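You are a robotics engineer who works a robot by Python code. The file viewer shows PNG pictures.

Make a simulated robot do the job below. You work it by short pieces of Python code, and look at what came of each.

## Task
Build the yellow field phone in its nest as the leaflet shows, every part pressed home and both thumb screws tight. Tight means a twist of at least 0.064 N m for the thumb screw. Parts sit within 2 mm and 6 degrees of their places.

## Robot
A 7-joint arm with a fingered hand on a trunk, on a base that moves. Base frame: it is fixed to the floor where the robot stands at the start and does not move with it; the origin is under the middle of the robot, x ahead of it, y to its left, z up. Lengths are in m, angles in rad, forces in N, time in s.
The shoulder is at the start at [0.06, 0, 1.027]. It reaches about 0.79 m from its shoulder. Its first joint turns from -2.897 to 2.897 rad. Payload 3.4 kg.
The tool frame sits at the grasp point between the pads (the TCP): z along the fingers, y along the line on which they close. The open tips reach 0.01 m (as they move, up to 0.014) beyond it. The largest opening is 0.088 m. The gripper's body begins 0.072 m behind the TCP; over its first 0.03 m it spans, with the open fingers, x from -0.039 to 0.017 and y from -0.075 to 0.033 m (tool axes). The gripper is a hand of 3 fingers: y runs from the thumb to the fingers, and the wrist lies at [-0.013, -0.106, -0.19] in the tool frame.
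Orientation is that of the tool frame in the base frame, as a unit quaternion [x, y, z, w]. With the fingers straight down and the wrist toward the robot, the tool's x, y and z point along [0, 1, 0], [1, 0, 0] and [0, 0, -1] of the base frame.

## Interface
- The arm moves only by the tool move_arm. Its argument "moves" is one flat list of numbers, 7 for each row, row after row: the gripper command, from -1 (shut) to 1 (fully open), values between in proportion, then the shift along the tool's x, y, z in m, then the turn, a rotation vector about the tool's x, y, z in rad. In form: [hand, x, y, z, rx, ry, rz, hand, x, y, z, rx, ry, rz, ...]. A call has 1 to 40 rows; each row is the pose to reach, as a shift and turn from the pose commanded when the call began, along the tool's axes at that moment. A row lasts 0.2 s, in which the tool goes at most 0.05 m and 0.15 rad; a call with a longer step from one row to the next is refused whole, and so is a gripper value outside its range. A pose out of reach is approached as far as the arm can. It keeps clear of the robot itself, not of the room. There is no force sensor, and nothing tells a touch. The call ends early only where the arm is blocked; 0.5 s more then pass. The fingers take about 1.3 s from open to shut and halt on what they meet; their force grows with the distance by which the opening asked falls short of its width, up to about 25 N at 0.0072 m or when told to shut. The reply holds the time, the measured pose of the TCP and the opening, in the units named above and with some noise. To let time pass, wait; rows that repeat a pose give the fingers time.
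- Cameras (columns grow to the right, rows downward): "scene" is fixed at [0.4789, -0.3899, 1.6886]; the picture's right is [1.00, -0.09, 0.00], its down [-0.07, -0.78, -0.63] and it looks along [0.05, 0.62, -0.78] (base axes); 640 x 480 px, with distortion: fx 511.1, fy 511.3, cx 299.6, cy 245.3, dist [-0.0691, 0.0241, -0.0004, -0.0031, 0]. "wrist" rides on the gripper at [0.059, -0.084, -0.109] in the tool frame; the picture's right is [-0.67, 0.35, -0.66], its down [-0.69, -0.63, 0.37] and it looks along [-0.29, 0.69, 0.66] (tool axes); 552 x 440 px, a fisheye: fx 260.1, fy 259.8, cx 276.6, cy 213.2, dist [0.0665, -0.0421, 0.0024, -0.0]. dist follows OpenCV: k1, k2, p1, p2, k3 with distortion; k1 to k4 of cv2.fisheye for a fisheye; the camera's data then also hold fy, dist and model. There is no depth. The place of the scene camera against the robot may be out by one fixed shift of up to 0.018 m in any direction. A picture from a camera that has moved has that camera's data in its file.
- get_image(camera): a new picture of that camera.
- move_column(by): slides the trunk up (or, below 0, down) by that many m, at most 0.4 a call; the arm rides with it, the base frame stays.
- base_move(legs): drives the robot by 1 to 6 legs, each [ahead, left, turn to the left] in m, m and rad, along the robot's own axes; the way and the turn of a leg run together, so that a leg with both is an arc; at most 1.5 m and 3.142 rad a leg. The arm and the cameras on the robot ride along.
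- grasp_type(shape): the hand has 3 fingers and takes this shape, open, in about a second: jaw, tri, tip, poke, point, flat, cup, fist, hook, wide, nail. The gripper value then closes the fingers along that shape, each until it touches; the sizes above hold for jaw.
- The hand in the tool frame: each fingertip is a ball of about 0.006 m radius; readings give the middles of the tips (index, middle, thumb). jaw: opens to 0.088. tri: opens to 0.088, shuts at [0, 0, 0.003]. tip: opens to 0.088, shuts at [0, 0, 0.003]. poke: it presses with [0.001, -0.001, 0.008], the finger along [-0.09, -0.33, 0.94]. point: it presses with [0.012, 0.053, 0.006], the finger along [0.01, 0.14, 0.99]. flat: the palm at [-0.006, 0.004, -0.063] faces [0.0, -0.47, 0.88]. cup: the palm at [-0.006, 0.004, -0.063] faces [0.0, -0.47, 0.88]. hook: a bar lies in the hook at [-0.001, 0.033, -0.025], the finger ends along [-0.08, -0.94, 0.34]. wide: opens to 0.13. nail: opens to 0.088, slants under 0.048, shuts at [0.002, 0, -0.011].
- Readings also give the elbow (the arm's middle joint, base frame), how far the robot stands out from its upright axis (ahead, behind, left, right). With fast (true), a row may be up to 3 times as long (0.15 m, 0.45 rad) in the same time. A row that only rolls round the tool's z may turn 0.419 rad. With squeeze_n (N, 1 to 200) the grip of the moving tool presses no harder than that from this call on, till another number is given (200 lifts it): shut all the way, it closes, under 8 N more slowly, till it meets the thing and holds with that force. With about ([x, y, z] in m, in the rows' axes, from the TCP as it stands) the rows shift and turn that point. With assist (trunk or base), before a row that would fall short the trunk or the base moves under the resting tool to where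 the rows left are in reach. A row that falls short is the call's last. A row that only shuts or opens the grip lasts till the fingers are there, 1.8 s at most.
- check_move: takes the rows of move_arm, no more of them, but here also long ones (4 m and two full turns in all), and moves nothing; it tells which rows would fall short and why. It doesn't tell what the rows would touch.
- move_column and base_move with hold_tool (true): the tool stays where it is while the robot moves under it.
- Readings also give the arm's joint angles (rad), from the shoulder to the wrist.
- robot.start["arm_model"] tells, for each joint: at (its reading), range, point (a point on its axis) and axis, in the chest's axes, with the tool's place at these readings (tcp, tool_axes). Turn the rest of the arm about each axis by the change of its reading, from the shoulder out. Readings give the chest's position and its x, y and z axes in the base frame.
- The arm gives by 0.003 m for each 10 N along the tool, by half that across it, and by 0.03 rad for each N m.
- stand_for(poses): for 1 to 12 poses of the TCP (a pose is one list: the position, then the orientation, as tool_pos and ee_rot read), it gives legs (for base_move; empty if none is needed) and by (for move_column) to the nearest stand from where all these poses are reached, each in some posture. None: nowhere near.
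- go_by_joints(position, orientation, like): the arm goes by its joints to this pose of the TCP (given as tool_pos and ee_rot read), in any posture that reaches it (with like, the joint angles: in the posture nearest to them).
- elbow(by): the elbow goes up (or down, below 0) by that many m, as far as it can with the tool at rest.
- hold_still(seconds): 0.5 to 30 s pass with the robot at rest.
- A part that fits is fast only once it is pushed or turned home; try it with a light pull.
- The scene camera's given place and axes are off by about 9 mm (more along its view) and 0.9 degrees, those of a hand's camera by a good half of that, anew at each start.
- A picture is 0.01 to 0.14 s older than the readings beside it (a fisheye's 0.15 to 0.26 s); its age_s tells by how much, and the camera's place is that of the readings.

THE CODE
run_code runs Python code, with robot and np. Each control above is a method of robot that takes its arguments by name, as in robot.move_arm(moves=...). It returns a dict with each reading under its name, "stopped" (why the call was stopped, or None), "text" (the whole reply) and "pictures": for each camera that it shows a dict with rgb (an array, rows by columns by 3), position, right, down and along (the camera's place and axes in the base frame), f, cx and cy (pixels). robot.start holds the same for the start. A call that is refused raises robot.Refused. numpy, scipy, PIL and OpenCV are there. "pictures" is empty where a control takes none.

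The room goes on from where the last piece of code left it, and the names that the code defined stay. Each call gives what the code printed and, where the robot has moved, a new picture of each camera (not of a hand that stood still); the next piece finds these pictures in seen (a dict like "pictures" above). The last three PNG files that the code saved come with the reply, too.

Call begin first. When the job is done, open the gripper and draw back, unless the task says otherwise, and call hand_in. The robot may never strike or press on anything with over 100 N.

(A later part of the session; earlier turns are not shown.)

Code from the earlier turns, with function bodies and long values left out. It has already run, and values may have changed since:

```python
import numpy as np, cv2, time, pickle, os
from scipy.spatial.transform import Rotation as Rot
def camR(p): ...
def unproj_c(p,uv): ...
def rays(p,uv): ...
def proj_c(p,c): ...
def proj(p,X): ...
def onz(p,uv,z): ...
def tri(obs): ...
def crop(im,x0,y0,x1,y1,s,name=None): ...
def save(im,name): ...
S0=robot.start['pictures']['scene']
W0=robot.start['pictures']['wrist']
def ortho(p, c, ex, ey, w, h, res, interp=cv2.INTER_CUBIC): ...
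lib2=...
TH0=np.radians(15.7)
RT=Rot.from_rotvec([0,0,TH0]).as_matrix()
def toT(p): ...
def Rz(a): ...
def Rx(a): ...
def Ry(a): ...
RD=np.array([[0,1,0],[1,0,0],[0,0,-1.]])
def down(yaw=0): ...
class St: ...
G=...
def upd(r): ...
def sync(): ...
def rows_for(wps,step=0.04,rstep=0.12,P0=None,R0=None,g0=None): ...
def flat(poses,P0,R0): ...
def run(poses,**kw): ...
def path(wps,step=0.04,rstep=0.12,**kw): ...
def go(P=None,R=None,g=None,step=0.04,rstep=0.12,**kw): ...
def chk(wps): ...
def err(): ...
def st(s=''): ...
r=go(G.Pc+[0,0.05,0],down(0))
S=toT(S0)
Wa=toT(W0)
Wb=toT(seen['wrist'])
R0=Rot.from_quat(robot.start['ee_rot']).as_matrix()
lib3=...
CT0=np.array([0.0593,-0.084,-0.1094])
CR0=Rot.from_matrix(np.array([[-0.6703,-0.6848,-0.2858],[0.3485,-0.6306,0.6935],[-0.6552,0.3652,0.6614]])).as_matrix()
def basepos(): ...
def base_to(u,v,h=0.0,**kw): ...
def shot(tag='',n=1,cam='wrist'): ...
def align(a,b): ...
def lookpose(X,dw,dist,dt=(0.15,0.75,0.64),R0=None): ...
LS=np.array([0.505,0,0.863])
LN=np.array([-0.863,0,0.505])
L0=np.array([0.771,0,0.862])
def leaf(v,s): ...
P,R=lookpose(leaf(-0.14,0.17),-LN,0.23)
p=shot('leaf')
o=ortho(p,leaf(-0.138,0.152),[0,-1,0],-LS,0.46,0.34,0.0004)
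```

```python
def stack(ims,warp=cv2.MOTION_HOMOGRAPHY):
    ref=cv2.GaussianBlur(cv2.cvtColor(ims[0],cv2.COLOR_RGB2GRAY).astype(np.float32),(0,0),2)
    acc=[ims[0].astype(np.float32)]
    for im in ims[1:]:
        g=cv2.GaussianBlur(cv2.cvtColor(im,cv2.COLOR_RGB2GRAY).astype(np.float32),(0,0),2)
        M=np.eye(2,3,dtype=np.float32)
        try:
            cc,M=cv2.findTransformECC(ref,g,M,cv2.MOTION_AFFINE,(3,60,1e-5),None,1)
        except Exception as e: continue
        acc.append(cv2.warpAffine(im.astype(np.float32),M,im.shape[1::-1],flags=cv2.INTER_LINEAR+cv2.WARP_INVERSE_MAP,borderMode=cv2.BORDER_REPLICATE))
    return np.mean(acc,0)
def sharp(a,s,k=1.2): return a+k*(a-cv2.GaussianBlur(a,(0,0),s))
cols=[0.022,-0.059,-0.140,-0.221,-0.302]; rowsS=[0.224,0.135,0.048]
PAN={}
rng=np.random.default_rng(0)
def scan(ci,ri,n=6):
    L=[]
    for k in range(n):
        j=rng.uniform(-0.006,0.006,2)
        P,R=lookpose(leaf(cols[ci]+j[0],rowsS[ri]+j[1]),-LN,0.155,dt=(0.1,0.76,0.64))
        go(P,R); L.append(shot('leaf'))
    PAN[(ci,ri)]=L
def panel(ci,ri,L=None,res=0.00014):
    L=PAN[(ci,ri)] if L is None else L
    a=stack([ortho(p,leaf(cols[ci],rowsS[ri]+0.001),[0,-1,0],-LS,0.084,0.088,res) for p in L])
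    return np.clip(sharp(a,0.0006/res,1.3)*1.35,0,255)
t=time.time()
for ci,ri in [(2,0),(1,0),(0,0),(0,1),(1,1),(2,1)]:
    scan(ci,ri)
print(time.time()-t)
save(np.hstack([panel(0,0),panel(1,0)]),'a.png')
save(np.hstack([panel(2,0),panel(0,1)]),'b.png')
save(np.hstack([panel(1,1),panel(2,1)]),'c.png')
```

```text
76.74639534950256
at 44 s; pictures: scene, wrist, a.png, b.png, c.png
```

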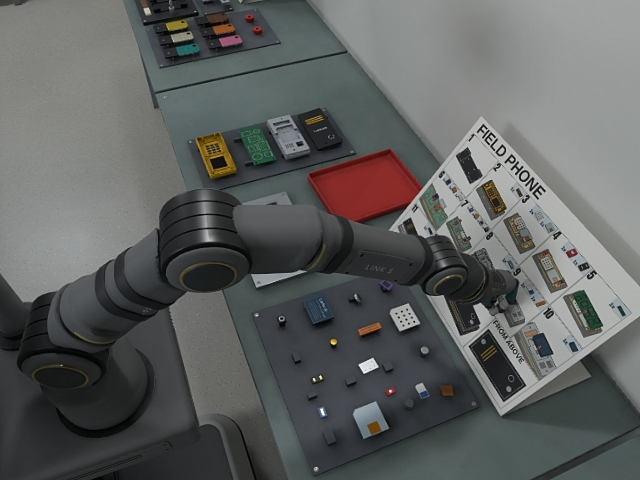

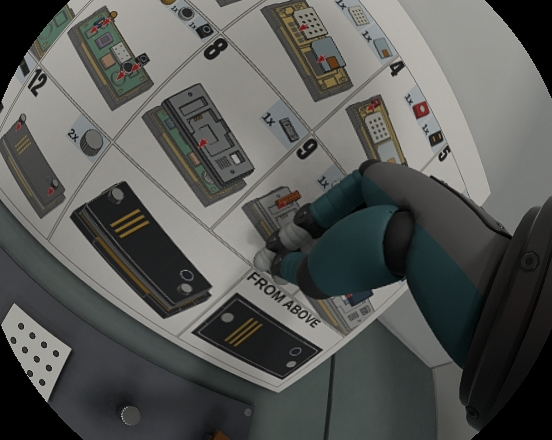

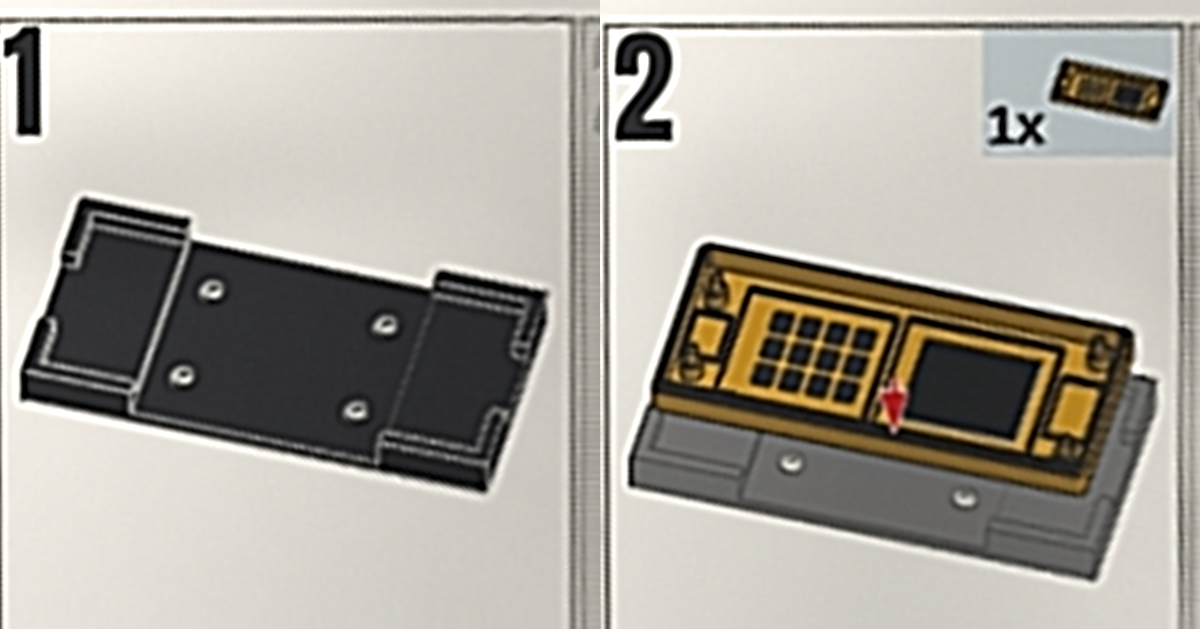

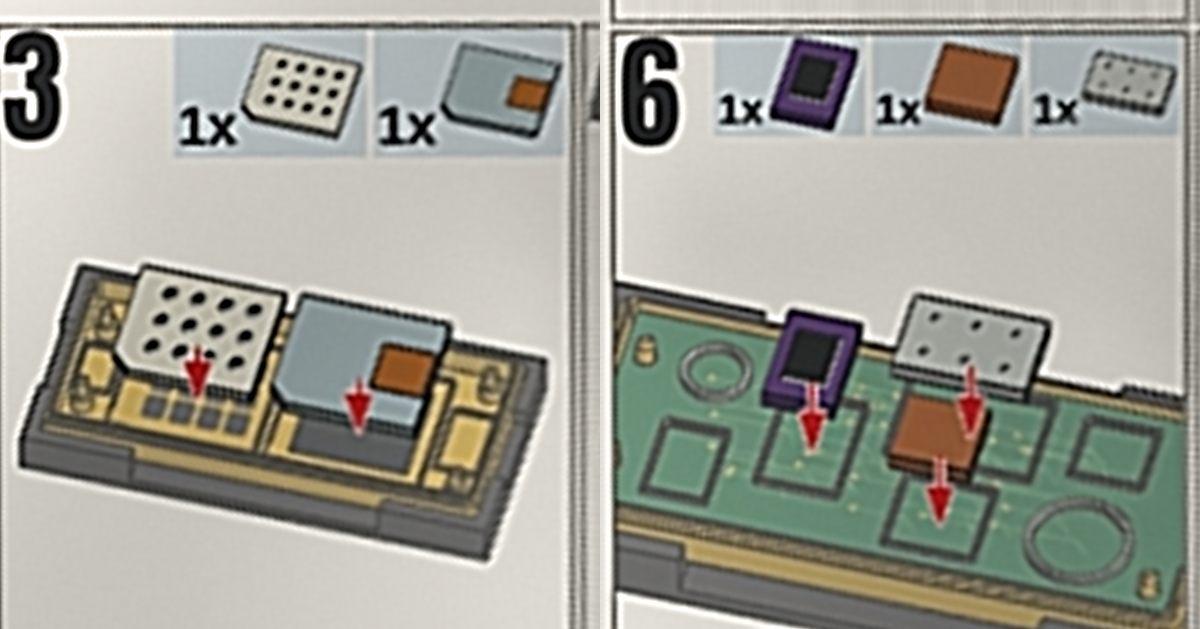

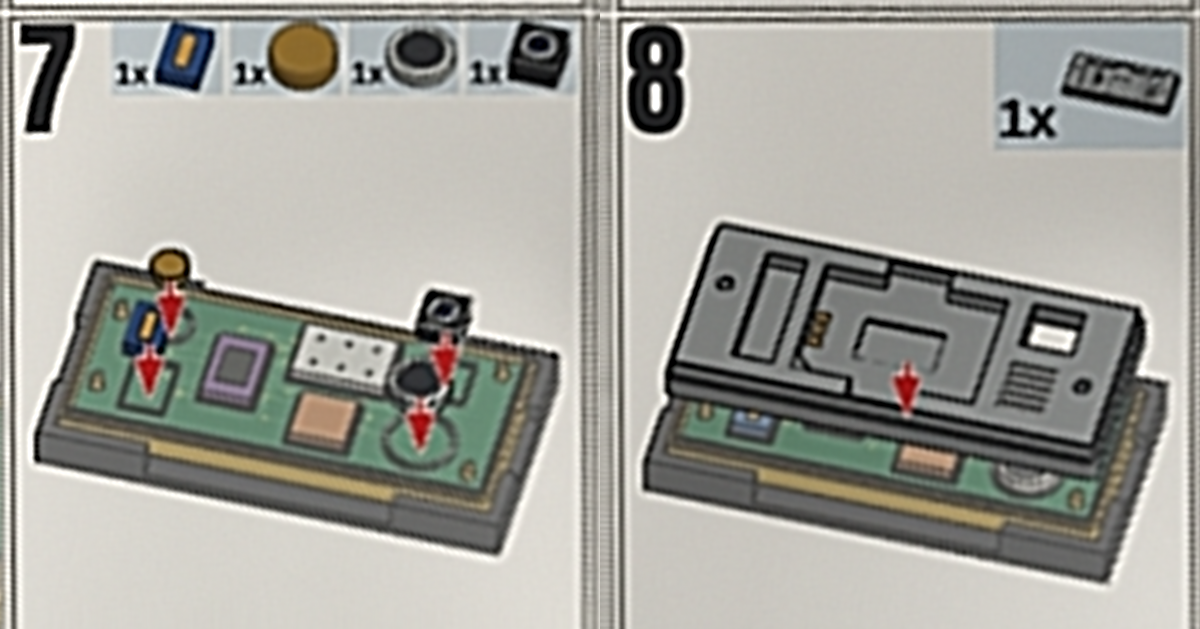

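```python
for ci,ri in [(3,1),(4,1),(4,0),(3,0)]:
    scan(ci,ri)
save(np.hstack([panel(3,0),panel(4,0)]),'a.png')
save(np.hstack([panel(3,1),panel(4,1)]),'b.png')
save(np.hstack([panel(0,2,PAN[(0,1)]),panel(1,2,PAN[(1,1)])]),'c.png')
P,R=lookpose(leaf(-0.14,0.17),-LN,0.25); go(P,R); st()
```

```text
P [ 0.7186 -0.2161  1.0265] err mm [-14.8   2.4 -19.9] deg [ 0.01 -0.15  0.15] gap 0.0 q [ 0.36  0.35  0.18  1.8  -0.26  0.18  0.13]
at 65 s; pictures: scene, wrist, a.png, b.png, c.png
```

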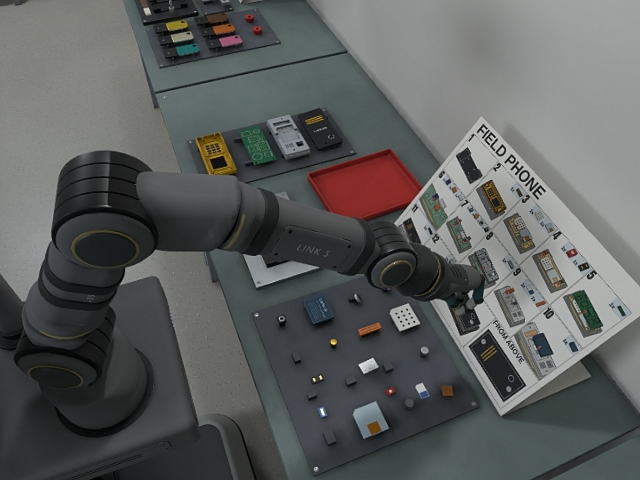

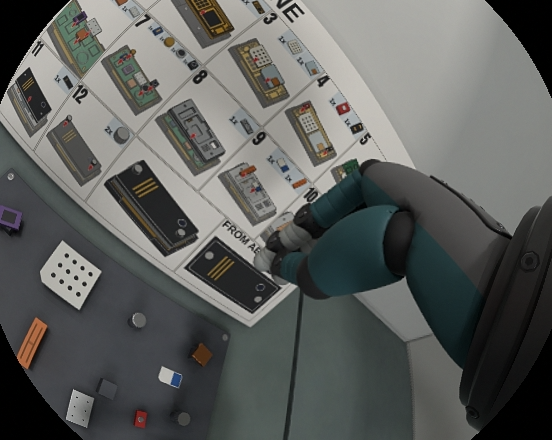

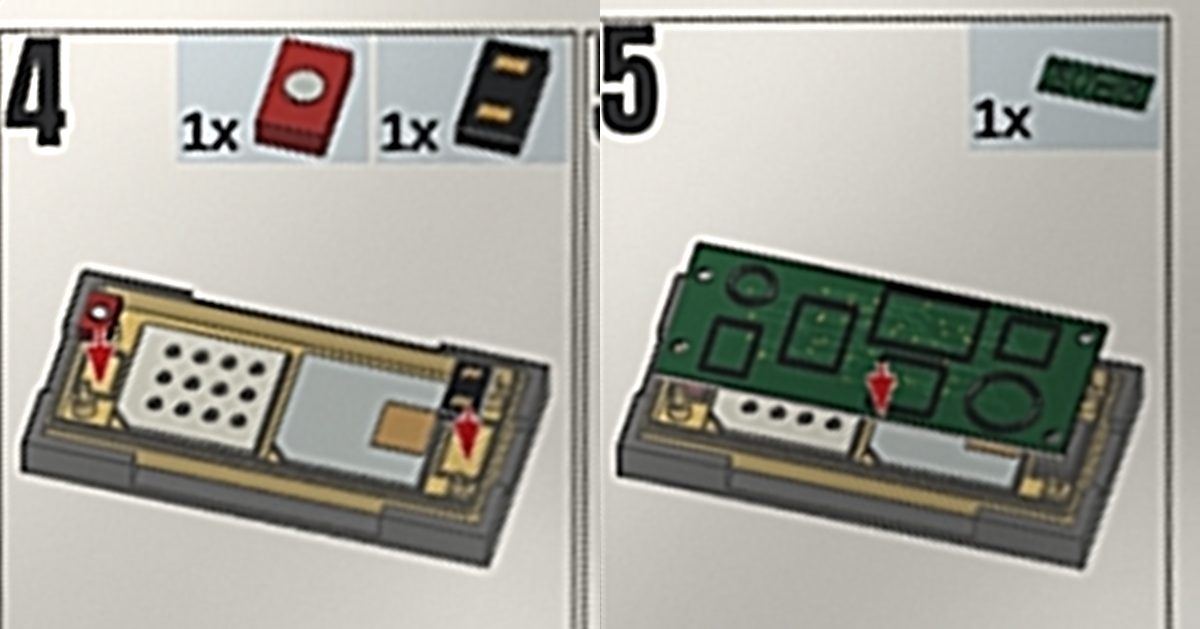

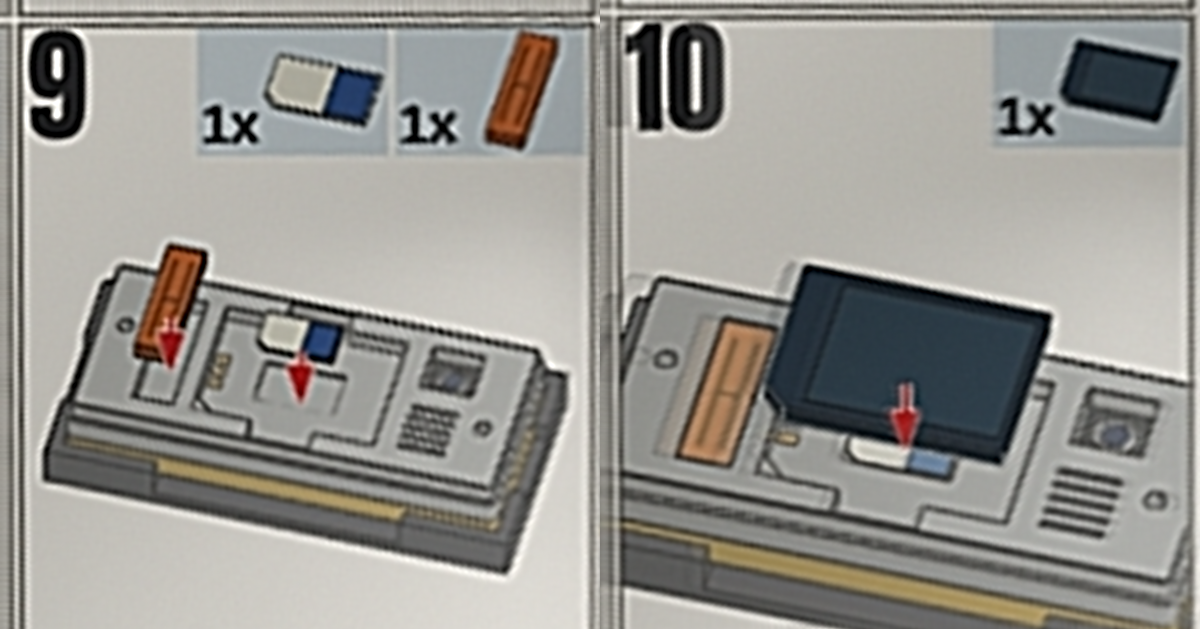

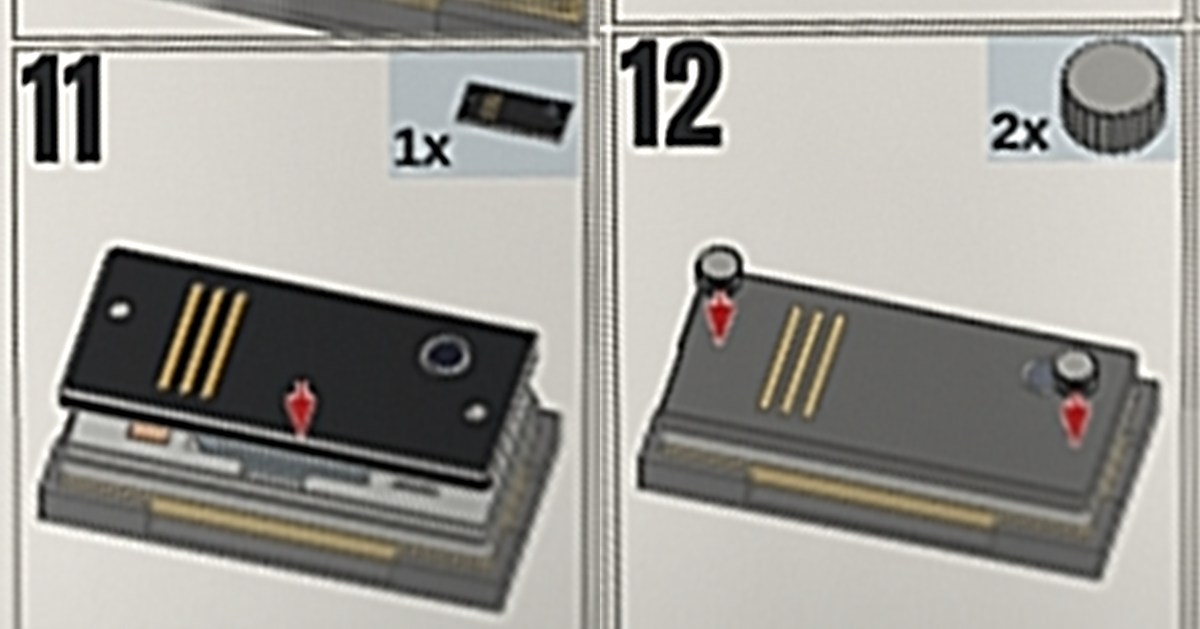

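```python
for p in G.shots[::3]:
    Rc=camR(p)@CR0.T; Pc=p['position']-Rc@CT0
    print(p['id'],((p['P']-p['Pc'])*1000).round(1),np.degrees(Rot.from_matrix(p['R']@p['Rc'].T).as_rotvec()).round(2),'cam-read',((Pc-p['P'])*1000).round(2),np.degrees(Rot.from_matrix(Rc@p['R'].T).as_rotvec()).round(2))
print(G.last['text'])
```

```text
0 [-1.  -0.1 -1. ] [-0.08  0.62  0.18] cam-read [ 0.52 -1.33  1.7 ] [-0.19 -0.23  0.09]
3 [-1.7 -1.   0.4] [-0.03  0.15 -0.04] cam-read [ 0.93  0.63 -1.58] [ 0.03 -0.14 -0.05]
6 [-0.4  1.   0.8] [-0.14 -0.08 -0.21] cam-read [-0.49  0.55 -1.06] [0.05 0.03 0.13]
9 [-1.3 -0.2 -1.1] [-0.03  0.15 -0.04] cam-read [-0.82 -0.77  0.12] [-0.07 -0.06  0.03]
12 [-1.1 -0.  -1.8] [-0.09  0.23 -0.12] cam-read [ 0.52 -0.34 -0.11] [-0.01 -0.07  0.12]
15 [ 0.2 -0.4 -0.9] [ 0.04  0.05 -0.19] cam-read [-1.32  0.07 -1.55] [-0.13 -0.05  0.29]
18 [-1.  -1.6 -1.2] [ 0.03  0.06 -0.03] cam-read [-2.11 -0.23  0.14] [-0.19  0.   -0.06]
21 [-1.2 -0.1 -1.8] [-0.19  0.18 -0.06] cam-read [-0.28  0.43  0.79] [ 0.09 -0.14  0.08]
24 [-0.9 -0.1 -1.6] [-0.19  0.17 -0.13] cam-read [-0.51 -0.24  0.43] [ 0.05 -0.18  0.11]
27 [-0.4 -0.7 -1.8] [-0.19  0.17 -0.13] cam-read [-0.43  0.82 -1.03] [ 0.1  -0.12  0.11]
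30 [-0.2 -1.4 -1.5] [-0.22  0.01 -0.13] cam-read [-1.67 -0.07  0.2 ] [ 0.11 -0.02  0.07]
33 [-2.3 -2.2 -0.3] [ 0.04  0.05 -0.11] cam-read [ 1.04 -0.36 -0.34] [-0.09 -0.01  0.15]
36 [-1.3 -0.9 -1.3] [-0.12  0.07 -0.12] cam-read [-0.54  0.43 -0.36] [ 0.06 -0.09  0.13]
39 [-2.6 -1.  -1. ] [-0.03  0.15 -0.04] cam-read [ 0.92  0.09 -0.93] [-0.05 -0.05  0.01]
42 [-0.9 -1.  -1.7] [0.02 0.05 0.06] cam-read [-0.22 -0.07  0.23] [ 0.02 -0.08 -0.08]
45 [-1.4 -0.9 -1.4] [-0.06 -0.02 -0.11] cam-read [-0.71 -0.21  0.7 ] [-0.02 -0.01  0.09]
48 [-1.4 -1.3 -0.5] [-0.15 -0.08 -0.12] cam-read [-0.41  0.29 -1.67] [0.11 0.12 0.07]
51 [-13.2   2.4 -20.2] [-0.12  0.07 -0.12] cam-read [-0.18 -0.72 -0.86] [0.02 0.   0.11]
54 [-13.2   1.8 -21.3] [-0.12  0.07 -0.12] cam-read [ 0.28 -0.47 -0.16] [0.12 0.05 0.09]
57 [-14.    2.1 -20.2] [0.02 0.05 0.06] cam-read [ 2.02  1.34 -0.85] [-0.06 -0.04 -0.08]
60 [-13.4   3.3 -20.9] [-0.06 -0.01 -0.04] cam-read [0.41 0.22 0.2 ] [ 0.01  0.08 -0.07]
time_s: 64.9
tool_pos: [0.7503, -0.0136, 1.0265]
ee_rot: [0.651, 0.753, 0.048, 0.084]
finger_gap: 0.0
shape: jaw
fingertips: [[0.0054, -0.0015, 0.0021], [-0.0108, 0.0, 0.0016], [-0.0018, 0.0018, 0.0004]]
joint angles: [0.358, 0.347, 0.178, 1.798, -0.26, 0.178, 0.129]
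elbow: [0.3353, -0.0649, 1.3295]
joints allow a turn about the tool's z of: [2.094, -1.92]
trunk travel left (down, up): [-0.569, 0.021]
robot x, y, heading: [0.1584, -0.0789, 0.274]
stands out: [0.619, 0.278, 0.268, 0.268]
chest position: [0.1564, -0.0796, 1.0976]
chest axes: [[0.9622, 0.2725, 0.0002], [-0.2725, 0.9622, -0.0004], [-0.0003, 0.0003, 1.0]]
at 65 s; pictures: none, as the robot has not moved
```

```python
lib4=r'''
KNOWN={'stopped','text','pictures','time_s','tool_pos','ee_rot','finger_gap','shape','fingertips','joint angles','elbow',"joints allow a turn about the tool's z of",'trunk travel left (down, up)','robot x, y, heading','stands out','chest position','chest axes'}
def run(poses,**kw):
    r=None
    while poses:
        n=min(40,len(poses))
        for i in range(n):
            if np.linalg.norm(Rot.from_matrix(G.Rc.T@poses[i][1]).as_rotvec())>2.6: n=max(i,1); break
        ch=poses[:n]; poses=poses[n:]
        r=upd(robot.move_arm(moves=flat(ch,G.Pc,G.Rc),**kw))
        G.Pc,G.Rc,G.grip=ch[-1][0].copy(),ch[-1][1].copy(),ch[-1][2]
        odd=[l for l in r['text'].split('\n') if l.split(':')[0] not in KNOWN]
        if odd: print('REPLY:',odd)
        e=err()
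        if r.get('stopped') or any('short' in l for l in odd) or np.linalg.norm(e[0])>9 or np.linalg.norm(e[1])>4:
            st('BAD'); sync(); raise RuntimeError('stopped or short')
    return r
def store():
    pickle.dump(G.shots,open('shots.pkl','wb'))
'''
open('lib4.py','w').write(lib4); exec(lib4)
sync()
go([0.66,-0.25,1.0],down(0),g=-1)
t=time.time()
plan=[]
for i,cu in enumerate([0.63,0.55,0.47]):
    vs=[-0.26,-0.17,-0.08]
    if i%2: vs=vs[::-1]
    for cv_ in vs:
        for yaw,tx,ty in [(-40,0,0),(0,rng.uniform(-15,15),rng.uniform(0,25)),(45,0,0)][::(1 if len(plan)%2==0 else -1)]:
            R=Rx(tx)@Ry(ty)@down(yaw); P=np.array([cu,cv_,0])-R@CT0; P[2]=0.925
            plan.append((P,R))
print(max(p[0][0] for p in plan))
for P,R in plan:
    go(P,R); shot('mat')
print(time.time()-t); st(); store()
M=[p for p in G.shots if p['tag']=='mat']
save(np.vstack([np.hstack([ortho(M[i],[0.597,-0.17,0.862],[0,-1,0],[-1,0,0],0.32,0.32,0.0005) for i in row]) for row in [(4,13)]])*1.3,'a.png')
```

```text
0.7313284017440322
REPLY: ['out of reach, approached as far as the arm can: row 1 (row 1: joint 4 at its end (1 is at the shoulder); short by 0.017 m and 0.0 rad)']
BAD P [ 0.4971 -0.2566  0.9254] err mm [  0.9 -77.2   0.4] deg [-0.29  0.15 -0.2 ] gap 0.0 q [ 0.62  0.    0.28  2.57 -1.74  0.22  2.03]
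Traceback (most recent call last):
  File "code11", line 36, in <module>
    go(P,R); shot('mat')
    ~~^^^^^
RuntimeError: stopped or short
at 109 s; pictures: scene, wrist
```

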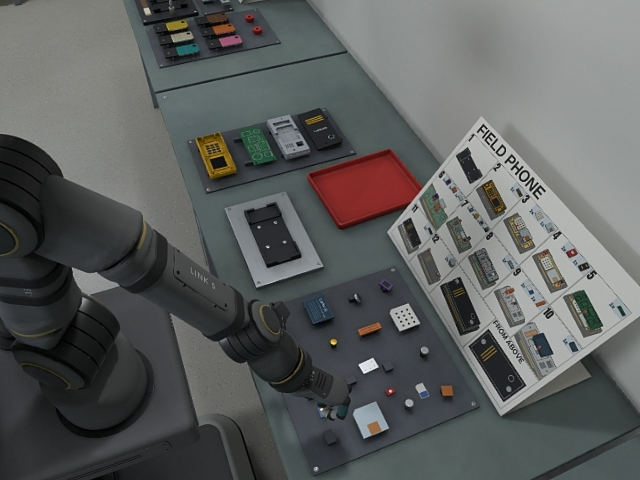

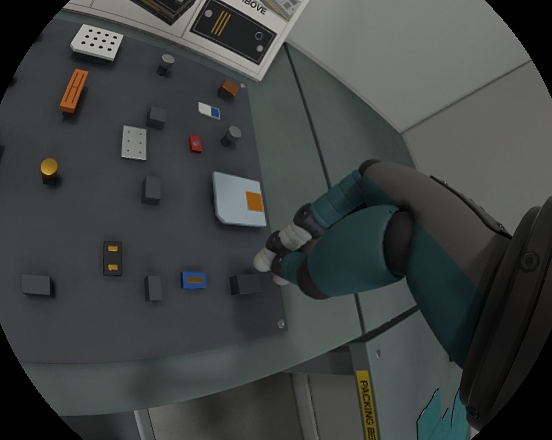

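```python
go([0.55,-0.22,0.96],down(0))
base_to(0.06,-0.05)
done=len([p for p in G.shots if p['tag']=='mat']); print(done)
for P,R in plan[done:]:
    go(P,R); shot('mat')
plan2=[]
for i,(cu,cv_) in enumerate([(0.48,0.05),(0.48,0.16),(0.48,0.26),(0.56,0.26),(0.56,0.16),(0.56,0.05)]):
    for yaw,tx,ty in [(-30,0,0),(10,rng.uniform(-15,15),rng.uniform(0,20)),(65,0,0)][::(1 if i%2==0 else -1)]:
        R=Rx(tx)@Ry(ty)@down(yaw); P=np.array([cu,cv_,0])-R@CT0; P[2]=0.925
        plan2.append((P,R))
for P,R in plan2:
    go(P,R); shot('nest')
st(); store()
M=[p for p in G.shots if p['tag']=='mat']
save(np.vstack([np.hstack([ortho(M[i],[0.597,-0.17,0.862],[0,-1,0],[-1,0,0],0.32,0.32,0.0005) for i in row]) for row in [(4,13)]])*1.3,'a.png')
```

```text
base [ 0.06  -0.054 -0.002]
24
 P [ 0.6037 -0.0436  0.9249] err mm [ 0.6 -0.2 -0.1] deg [ 0.02 -0.36  0.08] gap 0.0 q [ 0.69  0.72  0.98  1.91 -1.59  0.85  1.74]
at 156 s; pictures: scene, wrist, a.png
```

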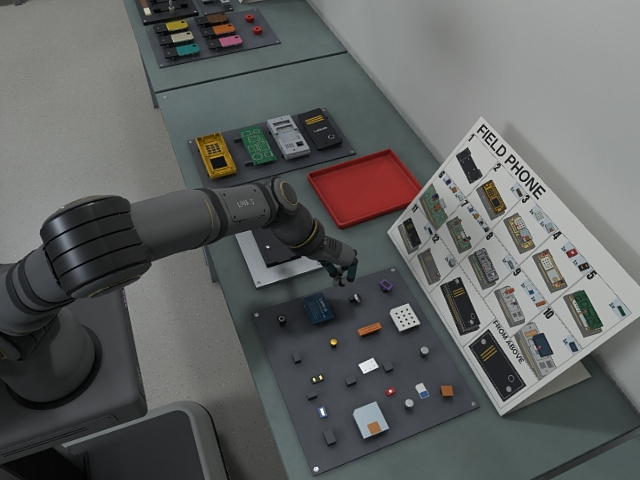

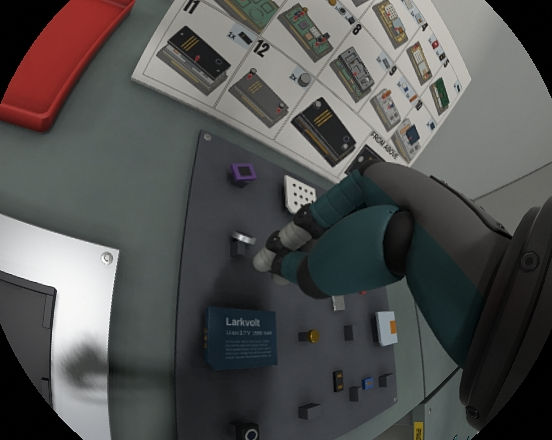

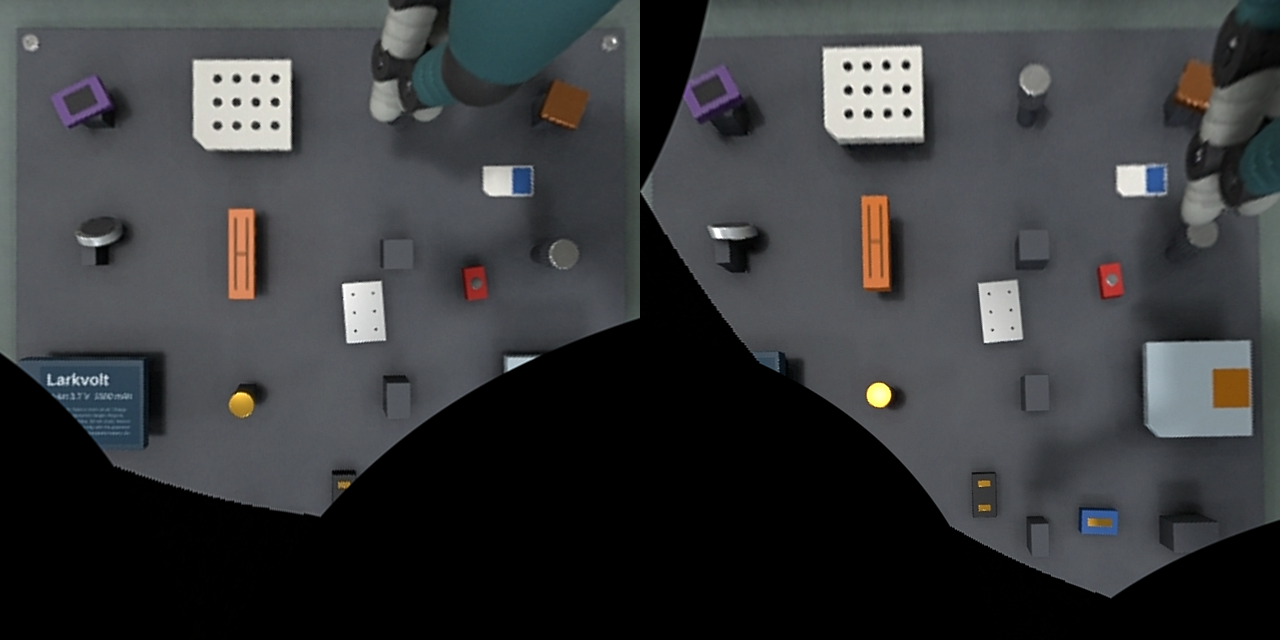

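```python
V=[p for p in G.shots if p['tag'] in('mat','nest')]
print(len(V), os.cpu_count())
mask=np.zeros((440,552),np.uint8); cv2.circle(mask,(276,216),268,255,-1)
mask[:3]=0; mask[-3:]=0
cv2.fillPoly(mask,[np.array([(245,262),(262,225),(300,200),(355,152),(385,152),(500,215),(552,170),(552,440),(455,440),(450,375),(400,290),(310,308),(265,292)],np.int32)],0)
MASK_SHUT=mask
sift=cv2.SIFT_create(contrastThreshold=0.015,edgeThreshold=6)
RES=0.0005; C0=np.array([0.62,-0.02,0.866]); WW,HH=0.8,0.46
def o2w(xy,c,w,h,res):
    xy=np.asarray(xy,float).reshape(-1,2); nx=int(round(w/res)); ny=int(round(h/res))
    return np.c_[c[0]-(xy[:,1]-(ny-1)/2)*res, c[1]-(xy[:,0]-(nx-1)/2)*res, np.full(len(xy),c[2])]
FE=[]
for p in V:
    o=ortho(p,C0,[0,-1,0],[-1,0,0],WW,HH,RES)
    m=ortho(dict(p,rgb=mask),C0,[0,-1,0],[-1,0,0],WW,HH,RES,cv2.INTER_NEAREST); m=cv2.erode(m,np.ones((9,9)))
    g=cv2.cvtColor(o,cv2.COLOR_RGB2GRAY); g=(np.sqrt(g/255.)*255).astype(np.uint8)
    kp=sift.detect(g,m); seenxy=set(); k2=[]
    for k in kp:
        key=(round(k.pt[0]),round(k.pt[1]))
        if key in seenxy or k.size>14: continue
        seenxy.add(key); k.angle=0; k2.append(k)
    kp,des=sift.compute(g,k2)
    X=o2w(np.array([k.pt for k in kp])-0.25,C0,WW,HH,RES)
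    ok=np.linalg.norm(X-p['position'],axis=1)<0.30
    FE.append((proj(p,X)[ok],des[ok],X[ok]))
print([len(f[0]) for f in FE])
par={}
def find(a):
    while par.setdefault(a,a)!=a: a=par[a]
    return a
for i in range(len(V)):
    for j in range(i):
        (ui,di,Xi),(uj,dj,Xj)=FE[i],FE[j]
        D=np.sqrt(np.maximum((di**2).sum(1)[:,None]+(dj**2).sum(1)[None]-2*di@dj.T,0))
        ri,rj=rays(V[i],ui),rays(V[j],uj); b=V[j]['position']-V[i]['position']
        n=np.cross(ri,b); n/=np.linalg.norm(n,axis=1)[:,None]+1e-12
        ep=np.abs(n@rj.T) if np.linalg.norm(b)>0.04 else 0*D
        near=np.linalg.norm(Xi[:,None]-Xj[None],axis=2)<0.006+0.12*np.linalg.norm(b)
        D2=np.where((ep<0.02)&near,D,1e4)
        for a in range(len(ui)):
            o=np.argsort(D2[a])[:2]
            if D2[a,o[0]]<170 and D2[a,o[0]]<0.7*D2[a,o[1]] and np.argmin(D2[:,o[0]])==a: par[find((i,a))]=find((j,o[0]))
tr={}
for k in list(par): tr.setdefault(find(k),[]).append(k)
TR=[]
for t in tr.values():
    if len(t)<4 or len(set(i for i,a in t))<len(t): continue
    X,e=tri([(V[i],FE[i][0][a]) for i,a in t])
    if np.median(e)<3.5: TR.append((X,[(i,FE[i][0][a]) for i,a in t],np.median(e)))
print(len(TR),np.median([t[2] for t in TR]),np.bincount([i for t in TR for i,_ in t[1]]))
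```

```text
45 2
[173, 312, 358, 410, 477, 482, 524, 611, 454, 334, 288, 354, 335, 324, 443, 408, 317, 222, 141, 299, 273, 371, 401, 246, 351, 465, 371, 232, 370, 180, 257, 293, 191, 167, 365, 180, 207, 448, 192, 189, 305, 254, 182, 405, 352]
239 1.7373253493283491 [ 18  29  28  23  38  24  26  28  13  23  21  24  31  36 107  77  38  27   9  36  25  65 100  20  86  65  61  21  76   6   6  10  10   7  10   5   5  12   7
   7  26  10   5  83  60]
at 156 s; pictures: none, as the robot has not moved
```

```python
from scipy.sparse import lil_matrix
def toolpose(p):
    Rc=camR(p)@CR0.T; Rc=Rot.from_matrix(Rc).as_matrix(); Pc=p['position']-Rc@CT0
    R=Rot.from_matrix(np.array([Rc,p['R']])).mean().as_matrix()
    return (Pc+p['P'])/2,R
TP=[toolpose(p) for p in V]
obs=[(k,i,uv) for k,t in enumerate(TR) for i,uv in t[1]]
ok=np.array([o[0] for o in obs]); oi=np.array([o[1] for o in obs]); ouv=np.array([o[2] for o in obs])
nv,npt=len(V),len(TR)
TPp=np.array([t[0] for t in TP]); TPr=np.array([t[1] for t in TP])
def unpack(x): return x[:6],x[6:10],x[10:10+6*nv].reshape(nv,6),x[10+6*nv:].reshape(npt,3)
def resid(x,wi):
    he,intr,dv,X=unpack(x)
    Rt=TPr@Rot.from_rotvec(dv[:,3:]).as_matrix(); Pt=TPp+dv[:,:3]
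    Rc=Rt@(Rot.from_rotvec(he[3:]).as_matrix()@CR0); Pc=Pt+Rt@(CT0+he[:3])
    c=np.einsum('nij,ni->nj',Rc[oi],X[ok]-Pc[oi])
    q=dict(V[0]); q['f']=q['f']*(1+intr[0]); q['fy']=q['fy']*(1+intr[0]); q['cx']+=intr[1]*100; q['cy']+=intr[2]*100; q['dist']=q['dist']+np.array([intr[3],0,0,0])
    e=(proj_c(q,c)-ouv)/0.3
    n=np.linalg.norm(e,axis=1,keepdims=True); e=e*np.sqrt(4*np.log1p(n**2/4)+1e-12)/np.maximum(n,1e-6)
    return np.r_[e.ravel(),(dv[:,:3]/0.0005).ravel(),(dv[:,3:]/0.001).ravel(),intr*wi]
Sp=lil_matrix((2*len(obs)+6*nv+4,10+6*nv+3*npt),dtype=int)
for n,(k,i,uv) in enumerate(obs):
    for r_ in (2*n,2*n+1):
        Sp[r_,:10]=1; Sp[r_,10+6*i:16+6*i]=1; Sp[r_,10+6*nv+3*k:13+6*nv+3*k]=1
b=2*len(obs)
for i in range(nv):
    for a in range(3): Sp[b+3*i+a,10+6*i+a]=1; Sp[b+3*nv+3*i+a,13+6*i+a]=1
for a in range(4): Sp[b+6*nv+a,6+a]=1
from scipy.optimize._numdiff import approx_derivative, group_columns
Sp=Sp.tocsr(); grp=group_columns(Sp)
def GN(f,x,it=25):
    lam=1e-4
    for k in range(it):
        r=f(x); J=approx_derivative(f,x,method='2-point',abs_step=1e-7,sparsity=(Sp,grp)); H=(J.T@J).toarray(); g=J.T@r
        while True:
            d=-np.linalg.solve(H+lam*np.diag(np.diag(H)),g)
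            if (f(x+d)**2).sum()<=(r**2).sum() or lam>1e3: break
            lam*=10
        x=x+d; lam=max(lam/10,1e-10)
    return x,H
x0=np.r_[np.zeros(10+6*nv),np.array([t[0] for t in TR]).ravel()]
for wi in (1e5,30):
    x,H=GN(lambda x:resid(x,wi),x0,30); he,intr,dv,X=unpack(x); sd=np.sqrt(np.diag(np.linalg.inv(H)))
    r=resid(x,wi); print('cost',(r**2).sum(),'med px',np.median(np.linalg.norm(r[:2*len(obs)].reshape(-1,2),axis=1))*0.3)
    print('he mm',he[:3]*1e3,'+-',sd[:3]*1e3,'deg',np.degrees(he[3:]),'+-',np.degrees(sd[3:6]),'intr',intr,sd[6:10]); print('dv sd',dv[:,:3].std(0)*1e3,np.degrees(dv[:,3:].std(0)))
    if wi==1e5: xA=x.copy(); x0=x
```

```text
cost 2821.6347161001495 med px 0.2002457166452108
he mm [-1.0483  3.2134  2.5752] +- [0.1604 0.1701 0.579 ] deg [ 0.2516  0.0167 -0.016 ] +- [0.0374 0.0294 0.0287] intr [-0.  0. -0. -0.] [0. 0. 0. 0.]
dv sd [0.4827 0.7449 0.4057] [0.0211 0.0448 0.1178]
cost 2779.6195523338138 med px 0.1982794288056541
he mm [-1.0653  3.9379  2.8848] +- [0.181  0.2201 0.6028] deg [ 0.0999  0.0954 -0.131 ] +- [0.0595 0.081  0.0757] intr [-0.0035  0.0004 -0.0129 -0.0006] [0.001  0.0046 0.0047 0.0006]
dv sd [0.4937 0.7327 0.4119] [0.0229 0.0455 0.1136]
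at 156 s; pictures: none, as the robot has not moved
```

```python
he,intr,dv,X=unpack(xA)
cnt=np.bincount(oi)
for i,p in enumerate(V):
    print(i,cnt[i],(dv[i,:3]*1e3).round(1),np.degrees(TPr[i]@dv[i,3:]).round(2),'| vs cmd',((TPp[i]+dv[i,:3]-p['Pc'])*1e3).round(1),np.degrees(Rot.from_matrix(TPr[i]@Rot.from_rotvec(dv[i,3:]).as_matrix()@p['Rc'].T).as_rotvec()).round(2))
```

```text
0 18 [-0.6  1.3  0.3] [0.03 0.02 0.13] | vs cmd [-0.8  0.8 -0. ] [-0.26  0.02  0.05]
1 29 [-0.7  0.3 -0. ] [ 0.    0.02 -0.02] | vs cmd [-0.3 -0.7  0.4] [-0.26  0.2  -0.2 ]
2 28 [ 0.4 -0.5  0.3] [-0.    0.   -0.01] | vs cmd [ 0.4 -0.5 -0.3] [-0.03  0.13 -0.28]
3 23 [-0.1 -0.1 -0.1] [-0.02  0.    0.02] | vs cmd [-0.2 -0.3 -1.2] [-0.02  0.12 -0.25]
4 38 [0.3 0.2 0. ] [-0.04 -0.09  0.33] | vs cmd [ 1.2  0.  -0.6] [-0.27  0.28  0.36]
5 24 [-0.2 -0.4  0.3] [0.01 0.03 0.07] | vs cmd [ 0.4 -0.1 -0.1] [-0.05  0.31 -0.25]
6 26 [ 0.9 -1.9  0.8] [-0.02 -0.03  0.01] | vs cmd [-0.4 -2.2 -0.4] [-0.2   0.33 -0.24]
7 28 [ 0.2 -0.1  0.3] [ 0.03 -0.03 -0.26] | vs cmd [ 1.  -0.  -0.8] [-0.29  0.2  -0.41]
8 13 [ 0.2 -0.3 -0.4] [ 0.03  0.01 -0.13] | vs cmd [ 1.9 -0.5 -0.6] [-0.02  0.07 -0.31]
9 23 [1.7 0.2 0.4] [ 0.01 -0.04 -0.07] | vs cmd [ 3.8  1.1 -1.1] [ 0.01 -0.07 -0.25]
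10 21 [0.2 0.6 0.3] [-0.04  0.01  0.14] | vs cmd [ 1.1  0.1 -0.7] [-0.33  0.15 -0.04]
11 24 [ 0.   1.4 -0.7] [0.02 0.04 0.16] | vs cmd [-0.4  2.  -0.3] [-0.19 -0.01  0.18]
12 31 [-0.2 -0.4  0.1] [-0.02  0.04 -0.01] | vs cmd [-0.5  0.3 -0.5] [-0.37  0.04  0.06]
13 36 [-0.3 -0.8  0. ] [ 0.07 -0.03 -0.34] | vs cmd [ 0.8 -0.2 -0.1] [-0.15 -0.02 -0.45]
14 107 [-0.1 -0.3 -0. ] [ 0.02  0.03 -0.11] | vs cmd [ 1.   0.1 -0.7] [-0.28  0.06 -0.42]
15 77 [-0.7  1.6  0.3] [ 0.04  0.02 -0.09] | vs cmd [0.1 1.9 1. ] [-0.1  -0.02 -0.37]
16 38 [ 0.  -0.2  0.2] [-0.06  0.    0.18] | vs cmd [-0.5  0.2  0.6] [-0.32  0.2  -0.02]
17 27 [ 0.2 -0.3  0.3] [ 0.   -0.03  0.03] | vs cmd [-0.6  1.7  0.7] [ 0.02  0.19 -0.16]
18 9 [ 0.8 -0.7  0.9] [ 0.01 -0.03 -0.01] | vs cmd [ 0.1 -0.6  0.8] [-0.08  0.09 -0.14]
19 36 [-0.6  0.  -0.1] [-0.02 -0.    0.03] | vs cmd [0.  1.  0.4] [-0.17  0.11  0.05]
20 25 [-0.2  0.5 -0.8] [ 0.06  0.01 -0.11] | vs cmd [ 0.8  2.  -0.8] [ 0.01  0.13 -0.39]
21 65 [ 0.1 -1.9  0.1] [-0.02 -0.02 -0.01] | vs cmd [ 1.6  0.2 -1.4] [-0.35  0.12 -0.45]
22 100 [-0.2  0.6 -0.5] [ 0.03 -0.    0.13] | vs cmd [0.3 2.4 0.1] [-0.1   0.16 -0.07]
23 20 [-0.3  1.1 -0.2] [0.   0.02 0.08] | vs cmd [-0.4  2.8  0.3] [-0.25  0.03  0.08]
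24 86 [ 0.4  0.1 -0.2] [-0.05 -0.02  0.16] | vs cmd [-0.9 -0.2 -1. ] [-0.02 -0.04  0.19]
25 65 [ 0.1  0.4 -0.1] [-0.05 -0.   -0.07] | vs cmd [ 0.2 -0.6 -0.9] [-0.21 -0.09 -0.12]
26 61 [-0.1 -0.4 -0.5] [ 0.12  0.07 -0.29] | vs cmd [-0.3  0.  -1.4] [-0.13  0.25 -0.42]
27 21 [ 0.3 -0.4  0.2] [-0.01 -0.    0.01] | vs cmd [ 0.   0.5 -0.5] [ 0.03 -0.2   0.33]
28 76 [-0.3 -0.9  0.1] [-0.04 -0.01 -0.  ] | vs cmd [ 0.6  0.4 -1.1] [ 0.09 -0.27  0.09]
29 6 [0.3 0.6 0.6] [ 0.03  0.   -0.03] | vs cmd [ 0.9  0.8 -0.9] [-0.16  0.14  0.09]
30 6 [-0.3 -0.3 -0.5] [-0.01  0.   -0.  ] | vs cmd [-0.5  1.4 -1.3] [-0.25  0.1  -0.05]
31 10 [0.2 0.8 0.3] [0.03 0.01 0.08] | vs cmd [-0.1  0.7 -0.5] [-0.27 -0.07  0.01]
32 10 [-1.  -0.2 -0.3] [-0.05  0.02  0.07] | vs cmd [ 0.1  1.9 -0.8] [-0.06 -0.16  0.35]
33 7 [ 0.5 -0.9  0.6] [-0.01 -0.04 -0.01] | vs cmd [-0.1 -0.  -1.2] [-0.22  0.08  0.1 ]
34 10 [-0.5 -0.8 -0.2] [ 0.02  0.01 -0.11] | vs cmd [-0.4  0.1  0.3] [-0.11  0.08 -0.06]
35 5 [ 0.7  0.1 -0.2] [-0.   -0.01 -0.  ] | vs cmd [-0.1  0.1 -1.5] [-0.07  0.02  0.07]
36 5 [-0.7  0.3  0.3] [ 0.    0.02 -0.  ] | vs cmd [-0.7  0.2  0.3] [-0.03  0.14  0.09]
37 12 [0.2 1.6 0.2] [ 0.04 -0.    0.1 ] | vs cmd [ 0.2  1.4 -0.8] [0.13 0.03 0.32]
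38 7 [ 0.1 -0.4 -0.1] [-0.01  0.01  0.03] | vs cmd [ 0.1 -1.1 -0.1] [-0.14 -0.16 -0.03]
39 7 [-0.3  0.7 -0.2] [ 0.02 -0.01 -0.02] | vs cmd [ 0.4  2.  -1.4] [-0.12 -0.24  0.06]
40 26 [-0.   0.  -0.4] [ 0.03 -0.01 -0.11] | vs cmd [ 0.2 -0.  -1. ] [ 0.09 -0.09  0.11]
41 10 [-0.3 -0.2 -1.2] [-0.04 -0.01 -0.04] | vs cmd [ 0.6  0.3 -0.7] [0.02 0.06 0.04]
42 5 [0.2 0.1 0.1] [ 0.   -0.   -0.04] | vs cmd [ 0.8  0.3 -0.7] [0.06 0.04 0.17]
43 83 [0.1 0.3 0.2] [-0.   -0.01  0.08] | vs cmd [ 0.2 -0.3 -0.4] [-0.25  0.03  0.13]
44 60 [-0.6 -0.1 -0.5] [-0.    0.04  0.06] | vs cmd [-0.7 -0.4 -0.4] [-0.01 -0.32  0.15]
at 156 s; pictures: none, as the robot has not moved
```

```python
def settle(s=0.5): return upd(robot.hold_still(seconds=s))
t=time.time()
go([0.62,-0.05,0.95],down(0))
rng=np.random.default_rng(3)
plan=[]
for i,(cu,cv_) in enumerate([(0.56,0.25),(0.48,0.25),(0.48,0.16),(0.56,0.16),(0.56,0.05),(0.48,0.05),(0.47,-0.08),(0.55,-0.08),(0.61,-0.06),(0.60,-0.16),(0.54,-0.17),(0.46,-0.17),(0.46,-0.25),(0.54,-0.24)]):
    for yaw,tx,ty in [(-40 if cu<0.6 else -25,0,0),(rng.uniform(0,15),rng.uniform(-20,20),rng.uniform(5,30) if cu<0.58 else 0),(65 if cv_>-0.1 else 40,0,0)][::(1 if i%2==0 else -1)]:
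        R=Rx(tx)@Ry(ty)@down(yaw); P=np.array([cu,cv_,0])-R@CT0; P[2]=0.92
        plan.append((P,R))
for P,R in plan:
    c=chk([(P,R)])
    if not c.startswith('every row'): print('skip',P,c[:80]); continue
    go(P,R); settle(0.6); shot('s2')
print(time.time()-t); st(); store()
```

```text
143.44861888885498
 P [ 0.5664 -0.3396  0.9202] err mm [ 0.2 -0.2  0.2] deg [0.04 0.25 0.06] gap 0.0 q [ 1.15  0.73  0.74  1.72 -1.33  0.47  1.12]
at 263 s; pictures: scene, wrist
```

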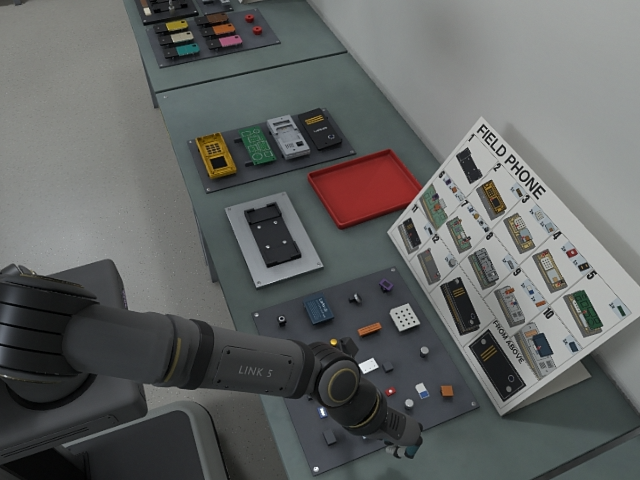

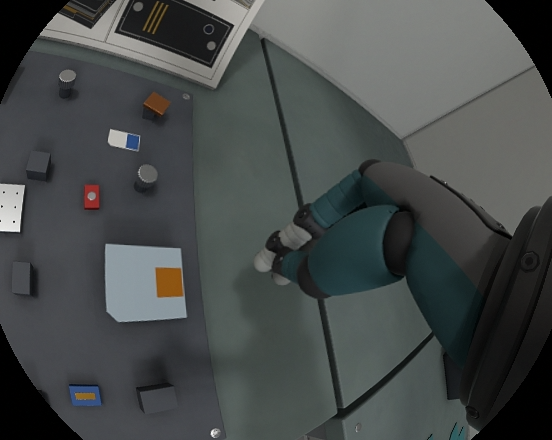

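```python
def feats(V,C0=np.array([0.62,-0.02,0.866]),WW=0.8,HH=0.46,RES=0.0005,mask=None):
    FE=[]
    for p in V:
        o=ortho(p,C0,[0,-1,0],[-1,0,0],WW,HH,RES)
        m=ortho(dict(p,rgb=mask),C0,[0,-1,0],[-1,0,0],WW,HH,RES,cv2.INTER_NEAREST); m=cv2.erode(m,np.ones((9,9)))
        g=cv2.cvtColor(o,cv2.COLOR_RGB2GRAY); g=(np.sqrt(g/255.)*255).astype(np.uint8)
        kp=sift.detect(g,m); sx=set(); k2=[]
        for k in kp:
            key=(round(k.pt[0]),round(k.pt[1]))
            if key in sx or k.size>14: continue
            sx.add(key); k.angle=0; k2.append(k)
        kp,des=sift.compute(g,k2)
        X=o2w(np.array([k.pt for k in kp])-0.25,C0,WW,HH,RES)
        ok=np.linalg.norm(X-p['position'],axis=1)<0.33
        FE.append((proj(p,X)[ok],des[ok],X[ok]))
    return FE
def tracks(V,FE,epi=0.012,emax=2):
    par={}
    def find(a):
        while par.setdefault(a,a)!=a: a=par[a]
        return a
    for i in range(len(V)):
        for j in range(i):
            (ui,di,Xi),(uj,dj,Xj)=FE[i],FE[j]
            D=np.sqrt(np.maximum((di**2).sum(1)[:,None]+(dj**2).sum(1)[None]-2*di@dj.T,0))
            ri,rj=rays(V[i],ui),rays(V[j],uj); b=V[j]['position']-V[i]['position']
            n=np.cross(ri,b); n/=np.linalg.norm(n,axis=1)[:,None]+1e-12
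            ep=np.abs(n@rj.T) if np.linalg.norm(b)>0.04 else 0*D
            near=np.linalg.norm(Xi[:,None]-Xj[None],axis=2)<0.003+0.12*np.linalg.norm(b)
            D2=np.where((ep<epi)&near,D,1e4)
            for a in range(len(ui)):
                o=np.argsort(D2[a])[:2]
                if D2[a,o[0]]<170 and D2[a,o[0]]<0.7*D2[a,o[1]] and np.argmin(D2[:,o[0]])==a: par[find((i,a))]=find((j,o[0]))
    tr={}
    for k in list(par): tr.setdefault(find(k),[]).append(k)
    TR=[]
    for t in tr.values():
        for it in range(60):
            if len(t)<4: break
            X,e=tri([(V[i],FE[i][0][a]) for i,a in t])
            if max(e)<emax*1.5: break
            t.pop(int(np.argmax(e)))
        if len(t)>=4 and max(e)<emax*1.5 and len(set(i for i,a in t))==len(t): TR.append((X,[(i,FE[i][0][a]) for i,a in t],np.median(e)))
    return TR
HE=xA[:6].copy()
def setcam(p,P,R):
    Rc=R@Rot.from_rotvec(HE[3:]).as_matrix()@CR0
    q=dict(p); q.update(position=P+R@(CT0+HE[:3]),right=Rc[:,0],down=Rc[:,1],along=Rc[:,2],TP=P,TR=R); return q
def cal(p): return setcam(p,*toolpose(p))
V0=[p for p in G.shots if p['tag']=='s2']; V=[cal(p) for p in V0]
FE=feats(V,mask=MASK_SHUT); TR=tracks(V,FE)
def setupBA():
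    global obs,ok,oi,ouv,nv,npt,TPp,TPr,Sp,grp
    obs=[(k,i,uv) for k,t in enumerate(TR) for i,uv in t[1]]
    ok=np.array([o[0] for o in obs]); oi=np.array([o[1] for o in obs]); ouv=np.array([o[2] for o in obs])
    nv,npt=len(V),len(TR); TPp=np.array([p['TP'] for p in V]); TPr=np.array([p['TR'] for p in V])
    Sp=lil_matrix((2*len(obs)+6*nv+4,10+6*nv+3*npt),dtype=int)
    for n,(k,i,uv) in enumerate(obs):
        for r_ in (2*n,2*n+1):
            Sp[r_,:10]=1; Sp[r_,10+6*i:16+6*i]=1; Sp[r_,10+6*nv+3*k:13+6*nv+3*k]=1
    b=2*len(obs)
    for i in range(nv):
        for a in range(3): Sp[b+3*i+a,10+6*i+a]=1; Sp[b+3*nv+3*i+a,13+6*i+a]=1
    for a in range(4): Sp[b+6*nv+a,6+a]=1
    Sp=Sp.tocsr(); grp=group_columns(Sp)
setupBA(); print(nv,npt,len(obs))
x0=np.r_[HE,np.zeros(4+6*nv),np.array([t[0] for t in TR]).ravel()]
for wi in (1e5,30):
    x,H=GN(lambda x:resid(x,wi),x0,25); he,intr,dv,X=unpack(x); sd=np.sqrt(np.diag(np.linalg.inv(H)))
    r=resid(x,wi); print('cost',(r**2).sum(),'med px',np.median(np.linalg.norm(r[:2*len(obs)].reshape(-1,2),axis=1))*0.3)
    print('he mm',he[:3]*1e3,'+-',sd[:3]*1e3,'deg',np.degrees(he[3:]),'+-',np.degrees(sd[3:6]),'intr',intr,sd[6:10]); print('dv sd',dv[:,:3].std(0)*1e3,np.degrees(dv[:,3:].std(0)))
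    if wi==1e5: xB=x.copy(); x0=x
he,intr,dv,X=unpack(xB)
E=np.array([np.r_[(TPp[i]+dv[i,:3]-p['Pc'])*1e3,np.degrees(Rot.from_matrix(TPr[i]@Rot.from_rotvec(dv[i,3:]).as_matrix()@p['Rc'].T).as_rotvec())] for i,p in enumerate(V)])
print('true-cmd mean',E.mean(0),'sd',E.std(0))
```

```text
42 311 1982
cost 2899.144412168859 med px 0.18384457055071987
he mm [-1.2549  3.1932  4.3716] +- [0.1562 0.153  0.4965] deg [ 0.1494 -0.0212 -0.126 ] +- [0.0299 0.0252 0.031 ] intr [-0.  0.  0. -0.] [0. 0. 0. 0.]
dv sd [0.4672 0.4015 0.35  ] [0.0213 0.0242 0.0324]
cost 2888.377348049561 med px 0.18028924901863536
he mm [-1.1874  3.0633  4.5414] +- [0.1713 0.1854 0.5136] deg [ 0.178  -0.0448 -0.0889] +- [0.049  0.0588 0.0614] intr [ 0.0008 -0.0017  0.0036 -0.0016] [0.0008 0.0035 0.0037 0.0005]
dv sd [0.4728 0.4028 0.3518] [0.0218 0.0248 0.0331]
true-cmd mean [-0.0079  0.3777 -0.7793 -0.0176  0.049   0.0197] sd [0.4325 0.4953 0.579  0.1177 0.1122 0.1346]
at 263 s; pictures: none, as the robot has not moved
```

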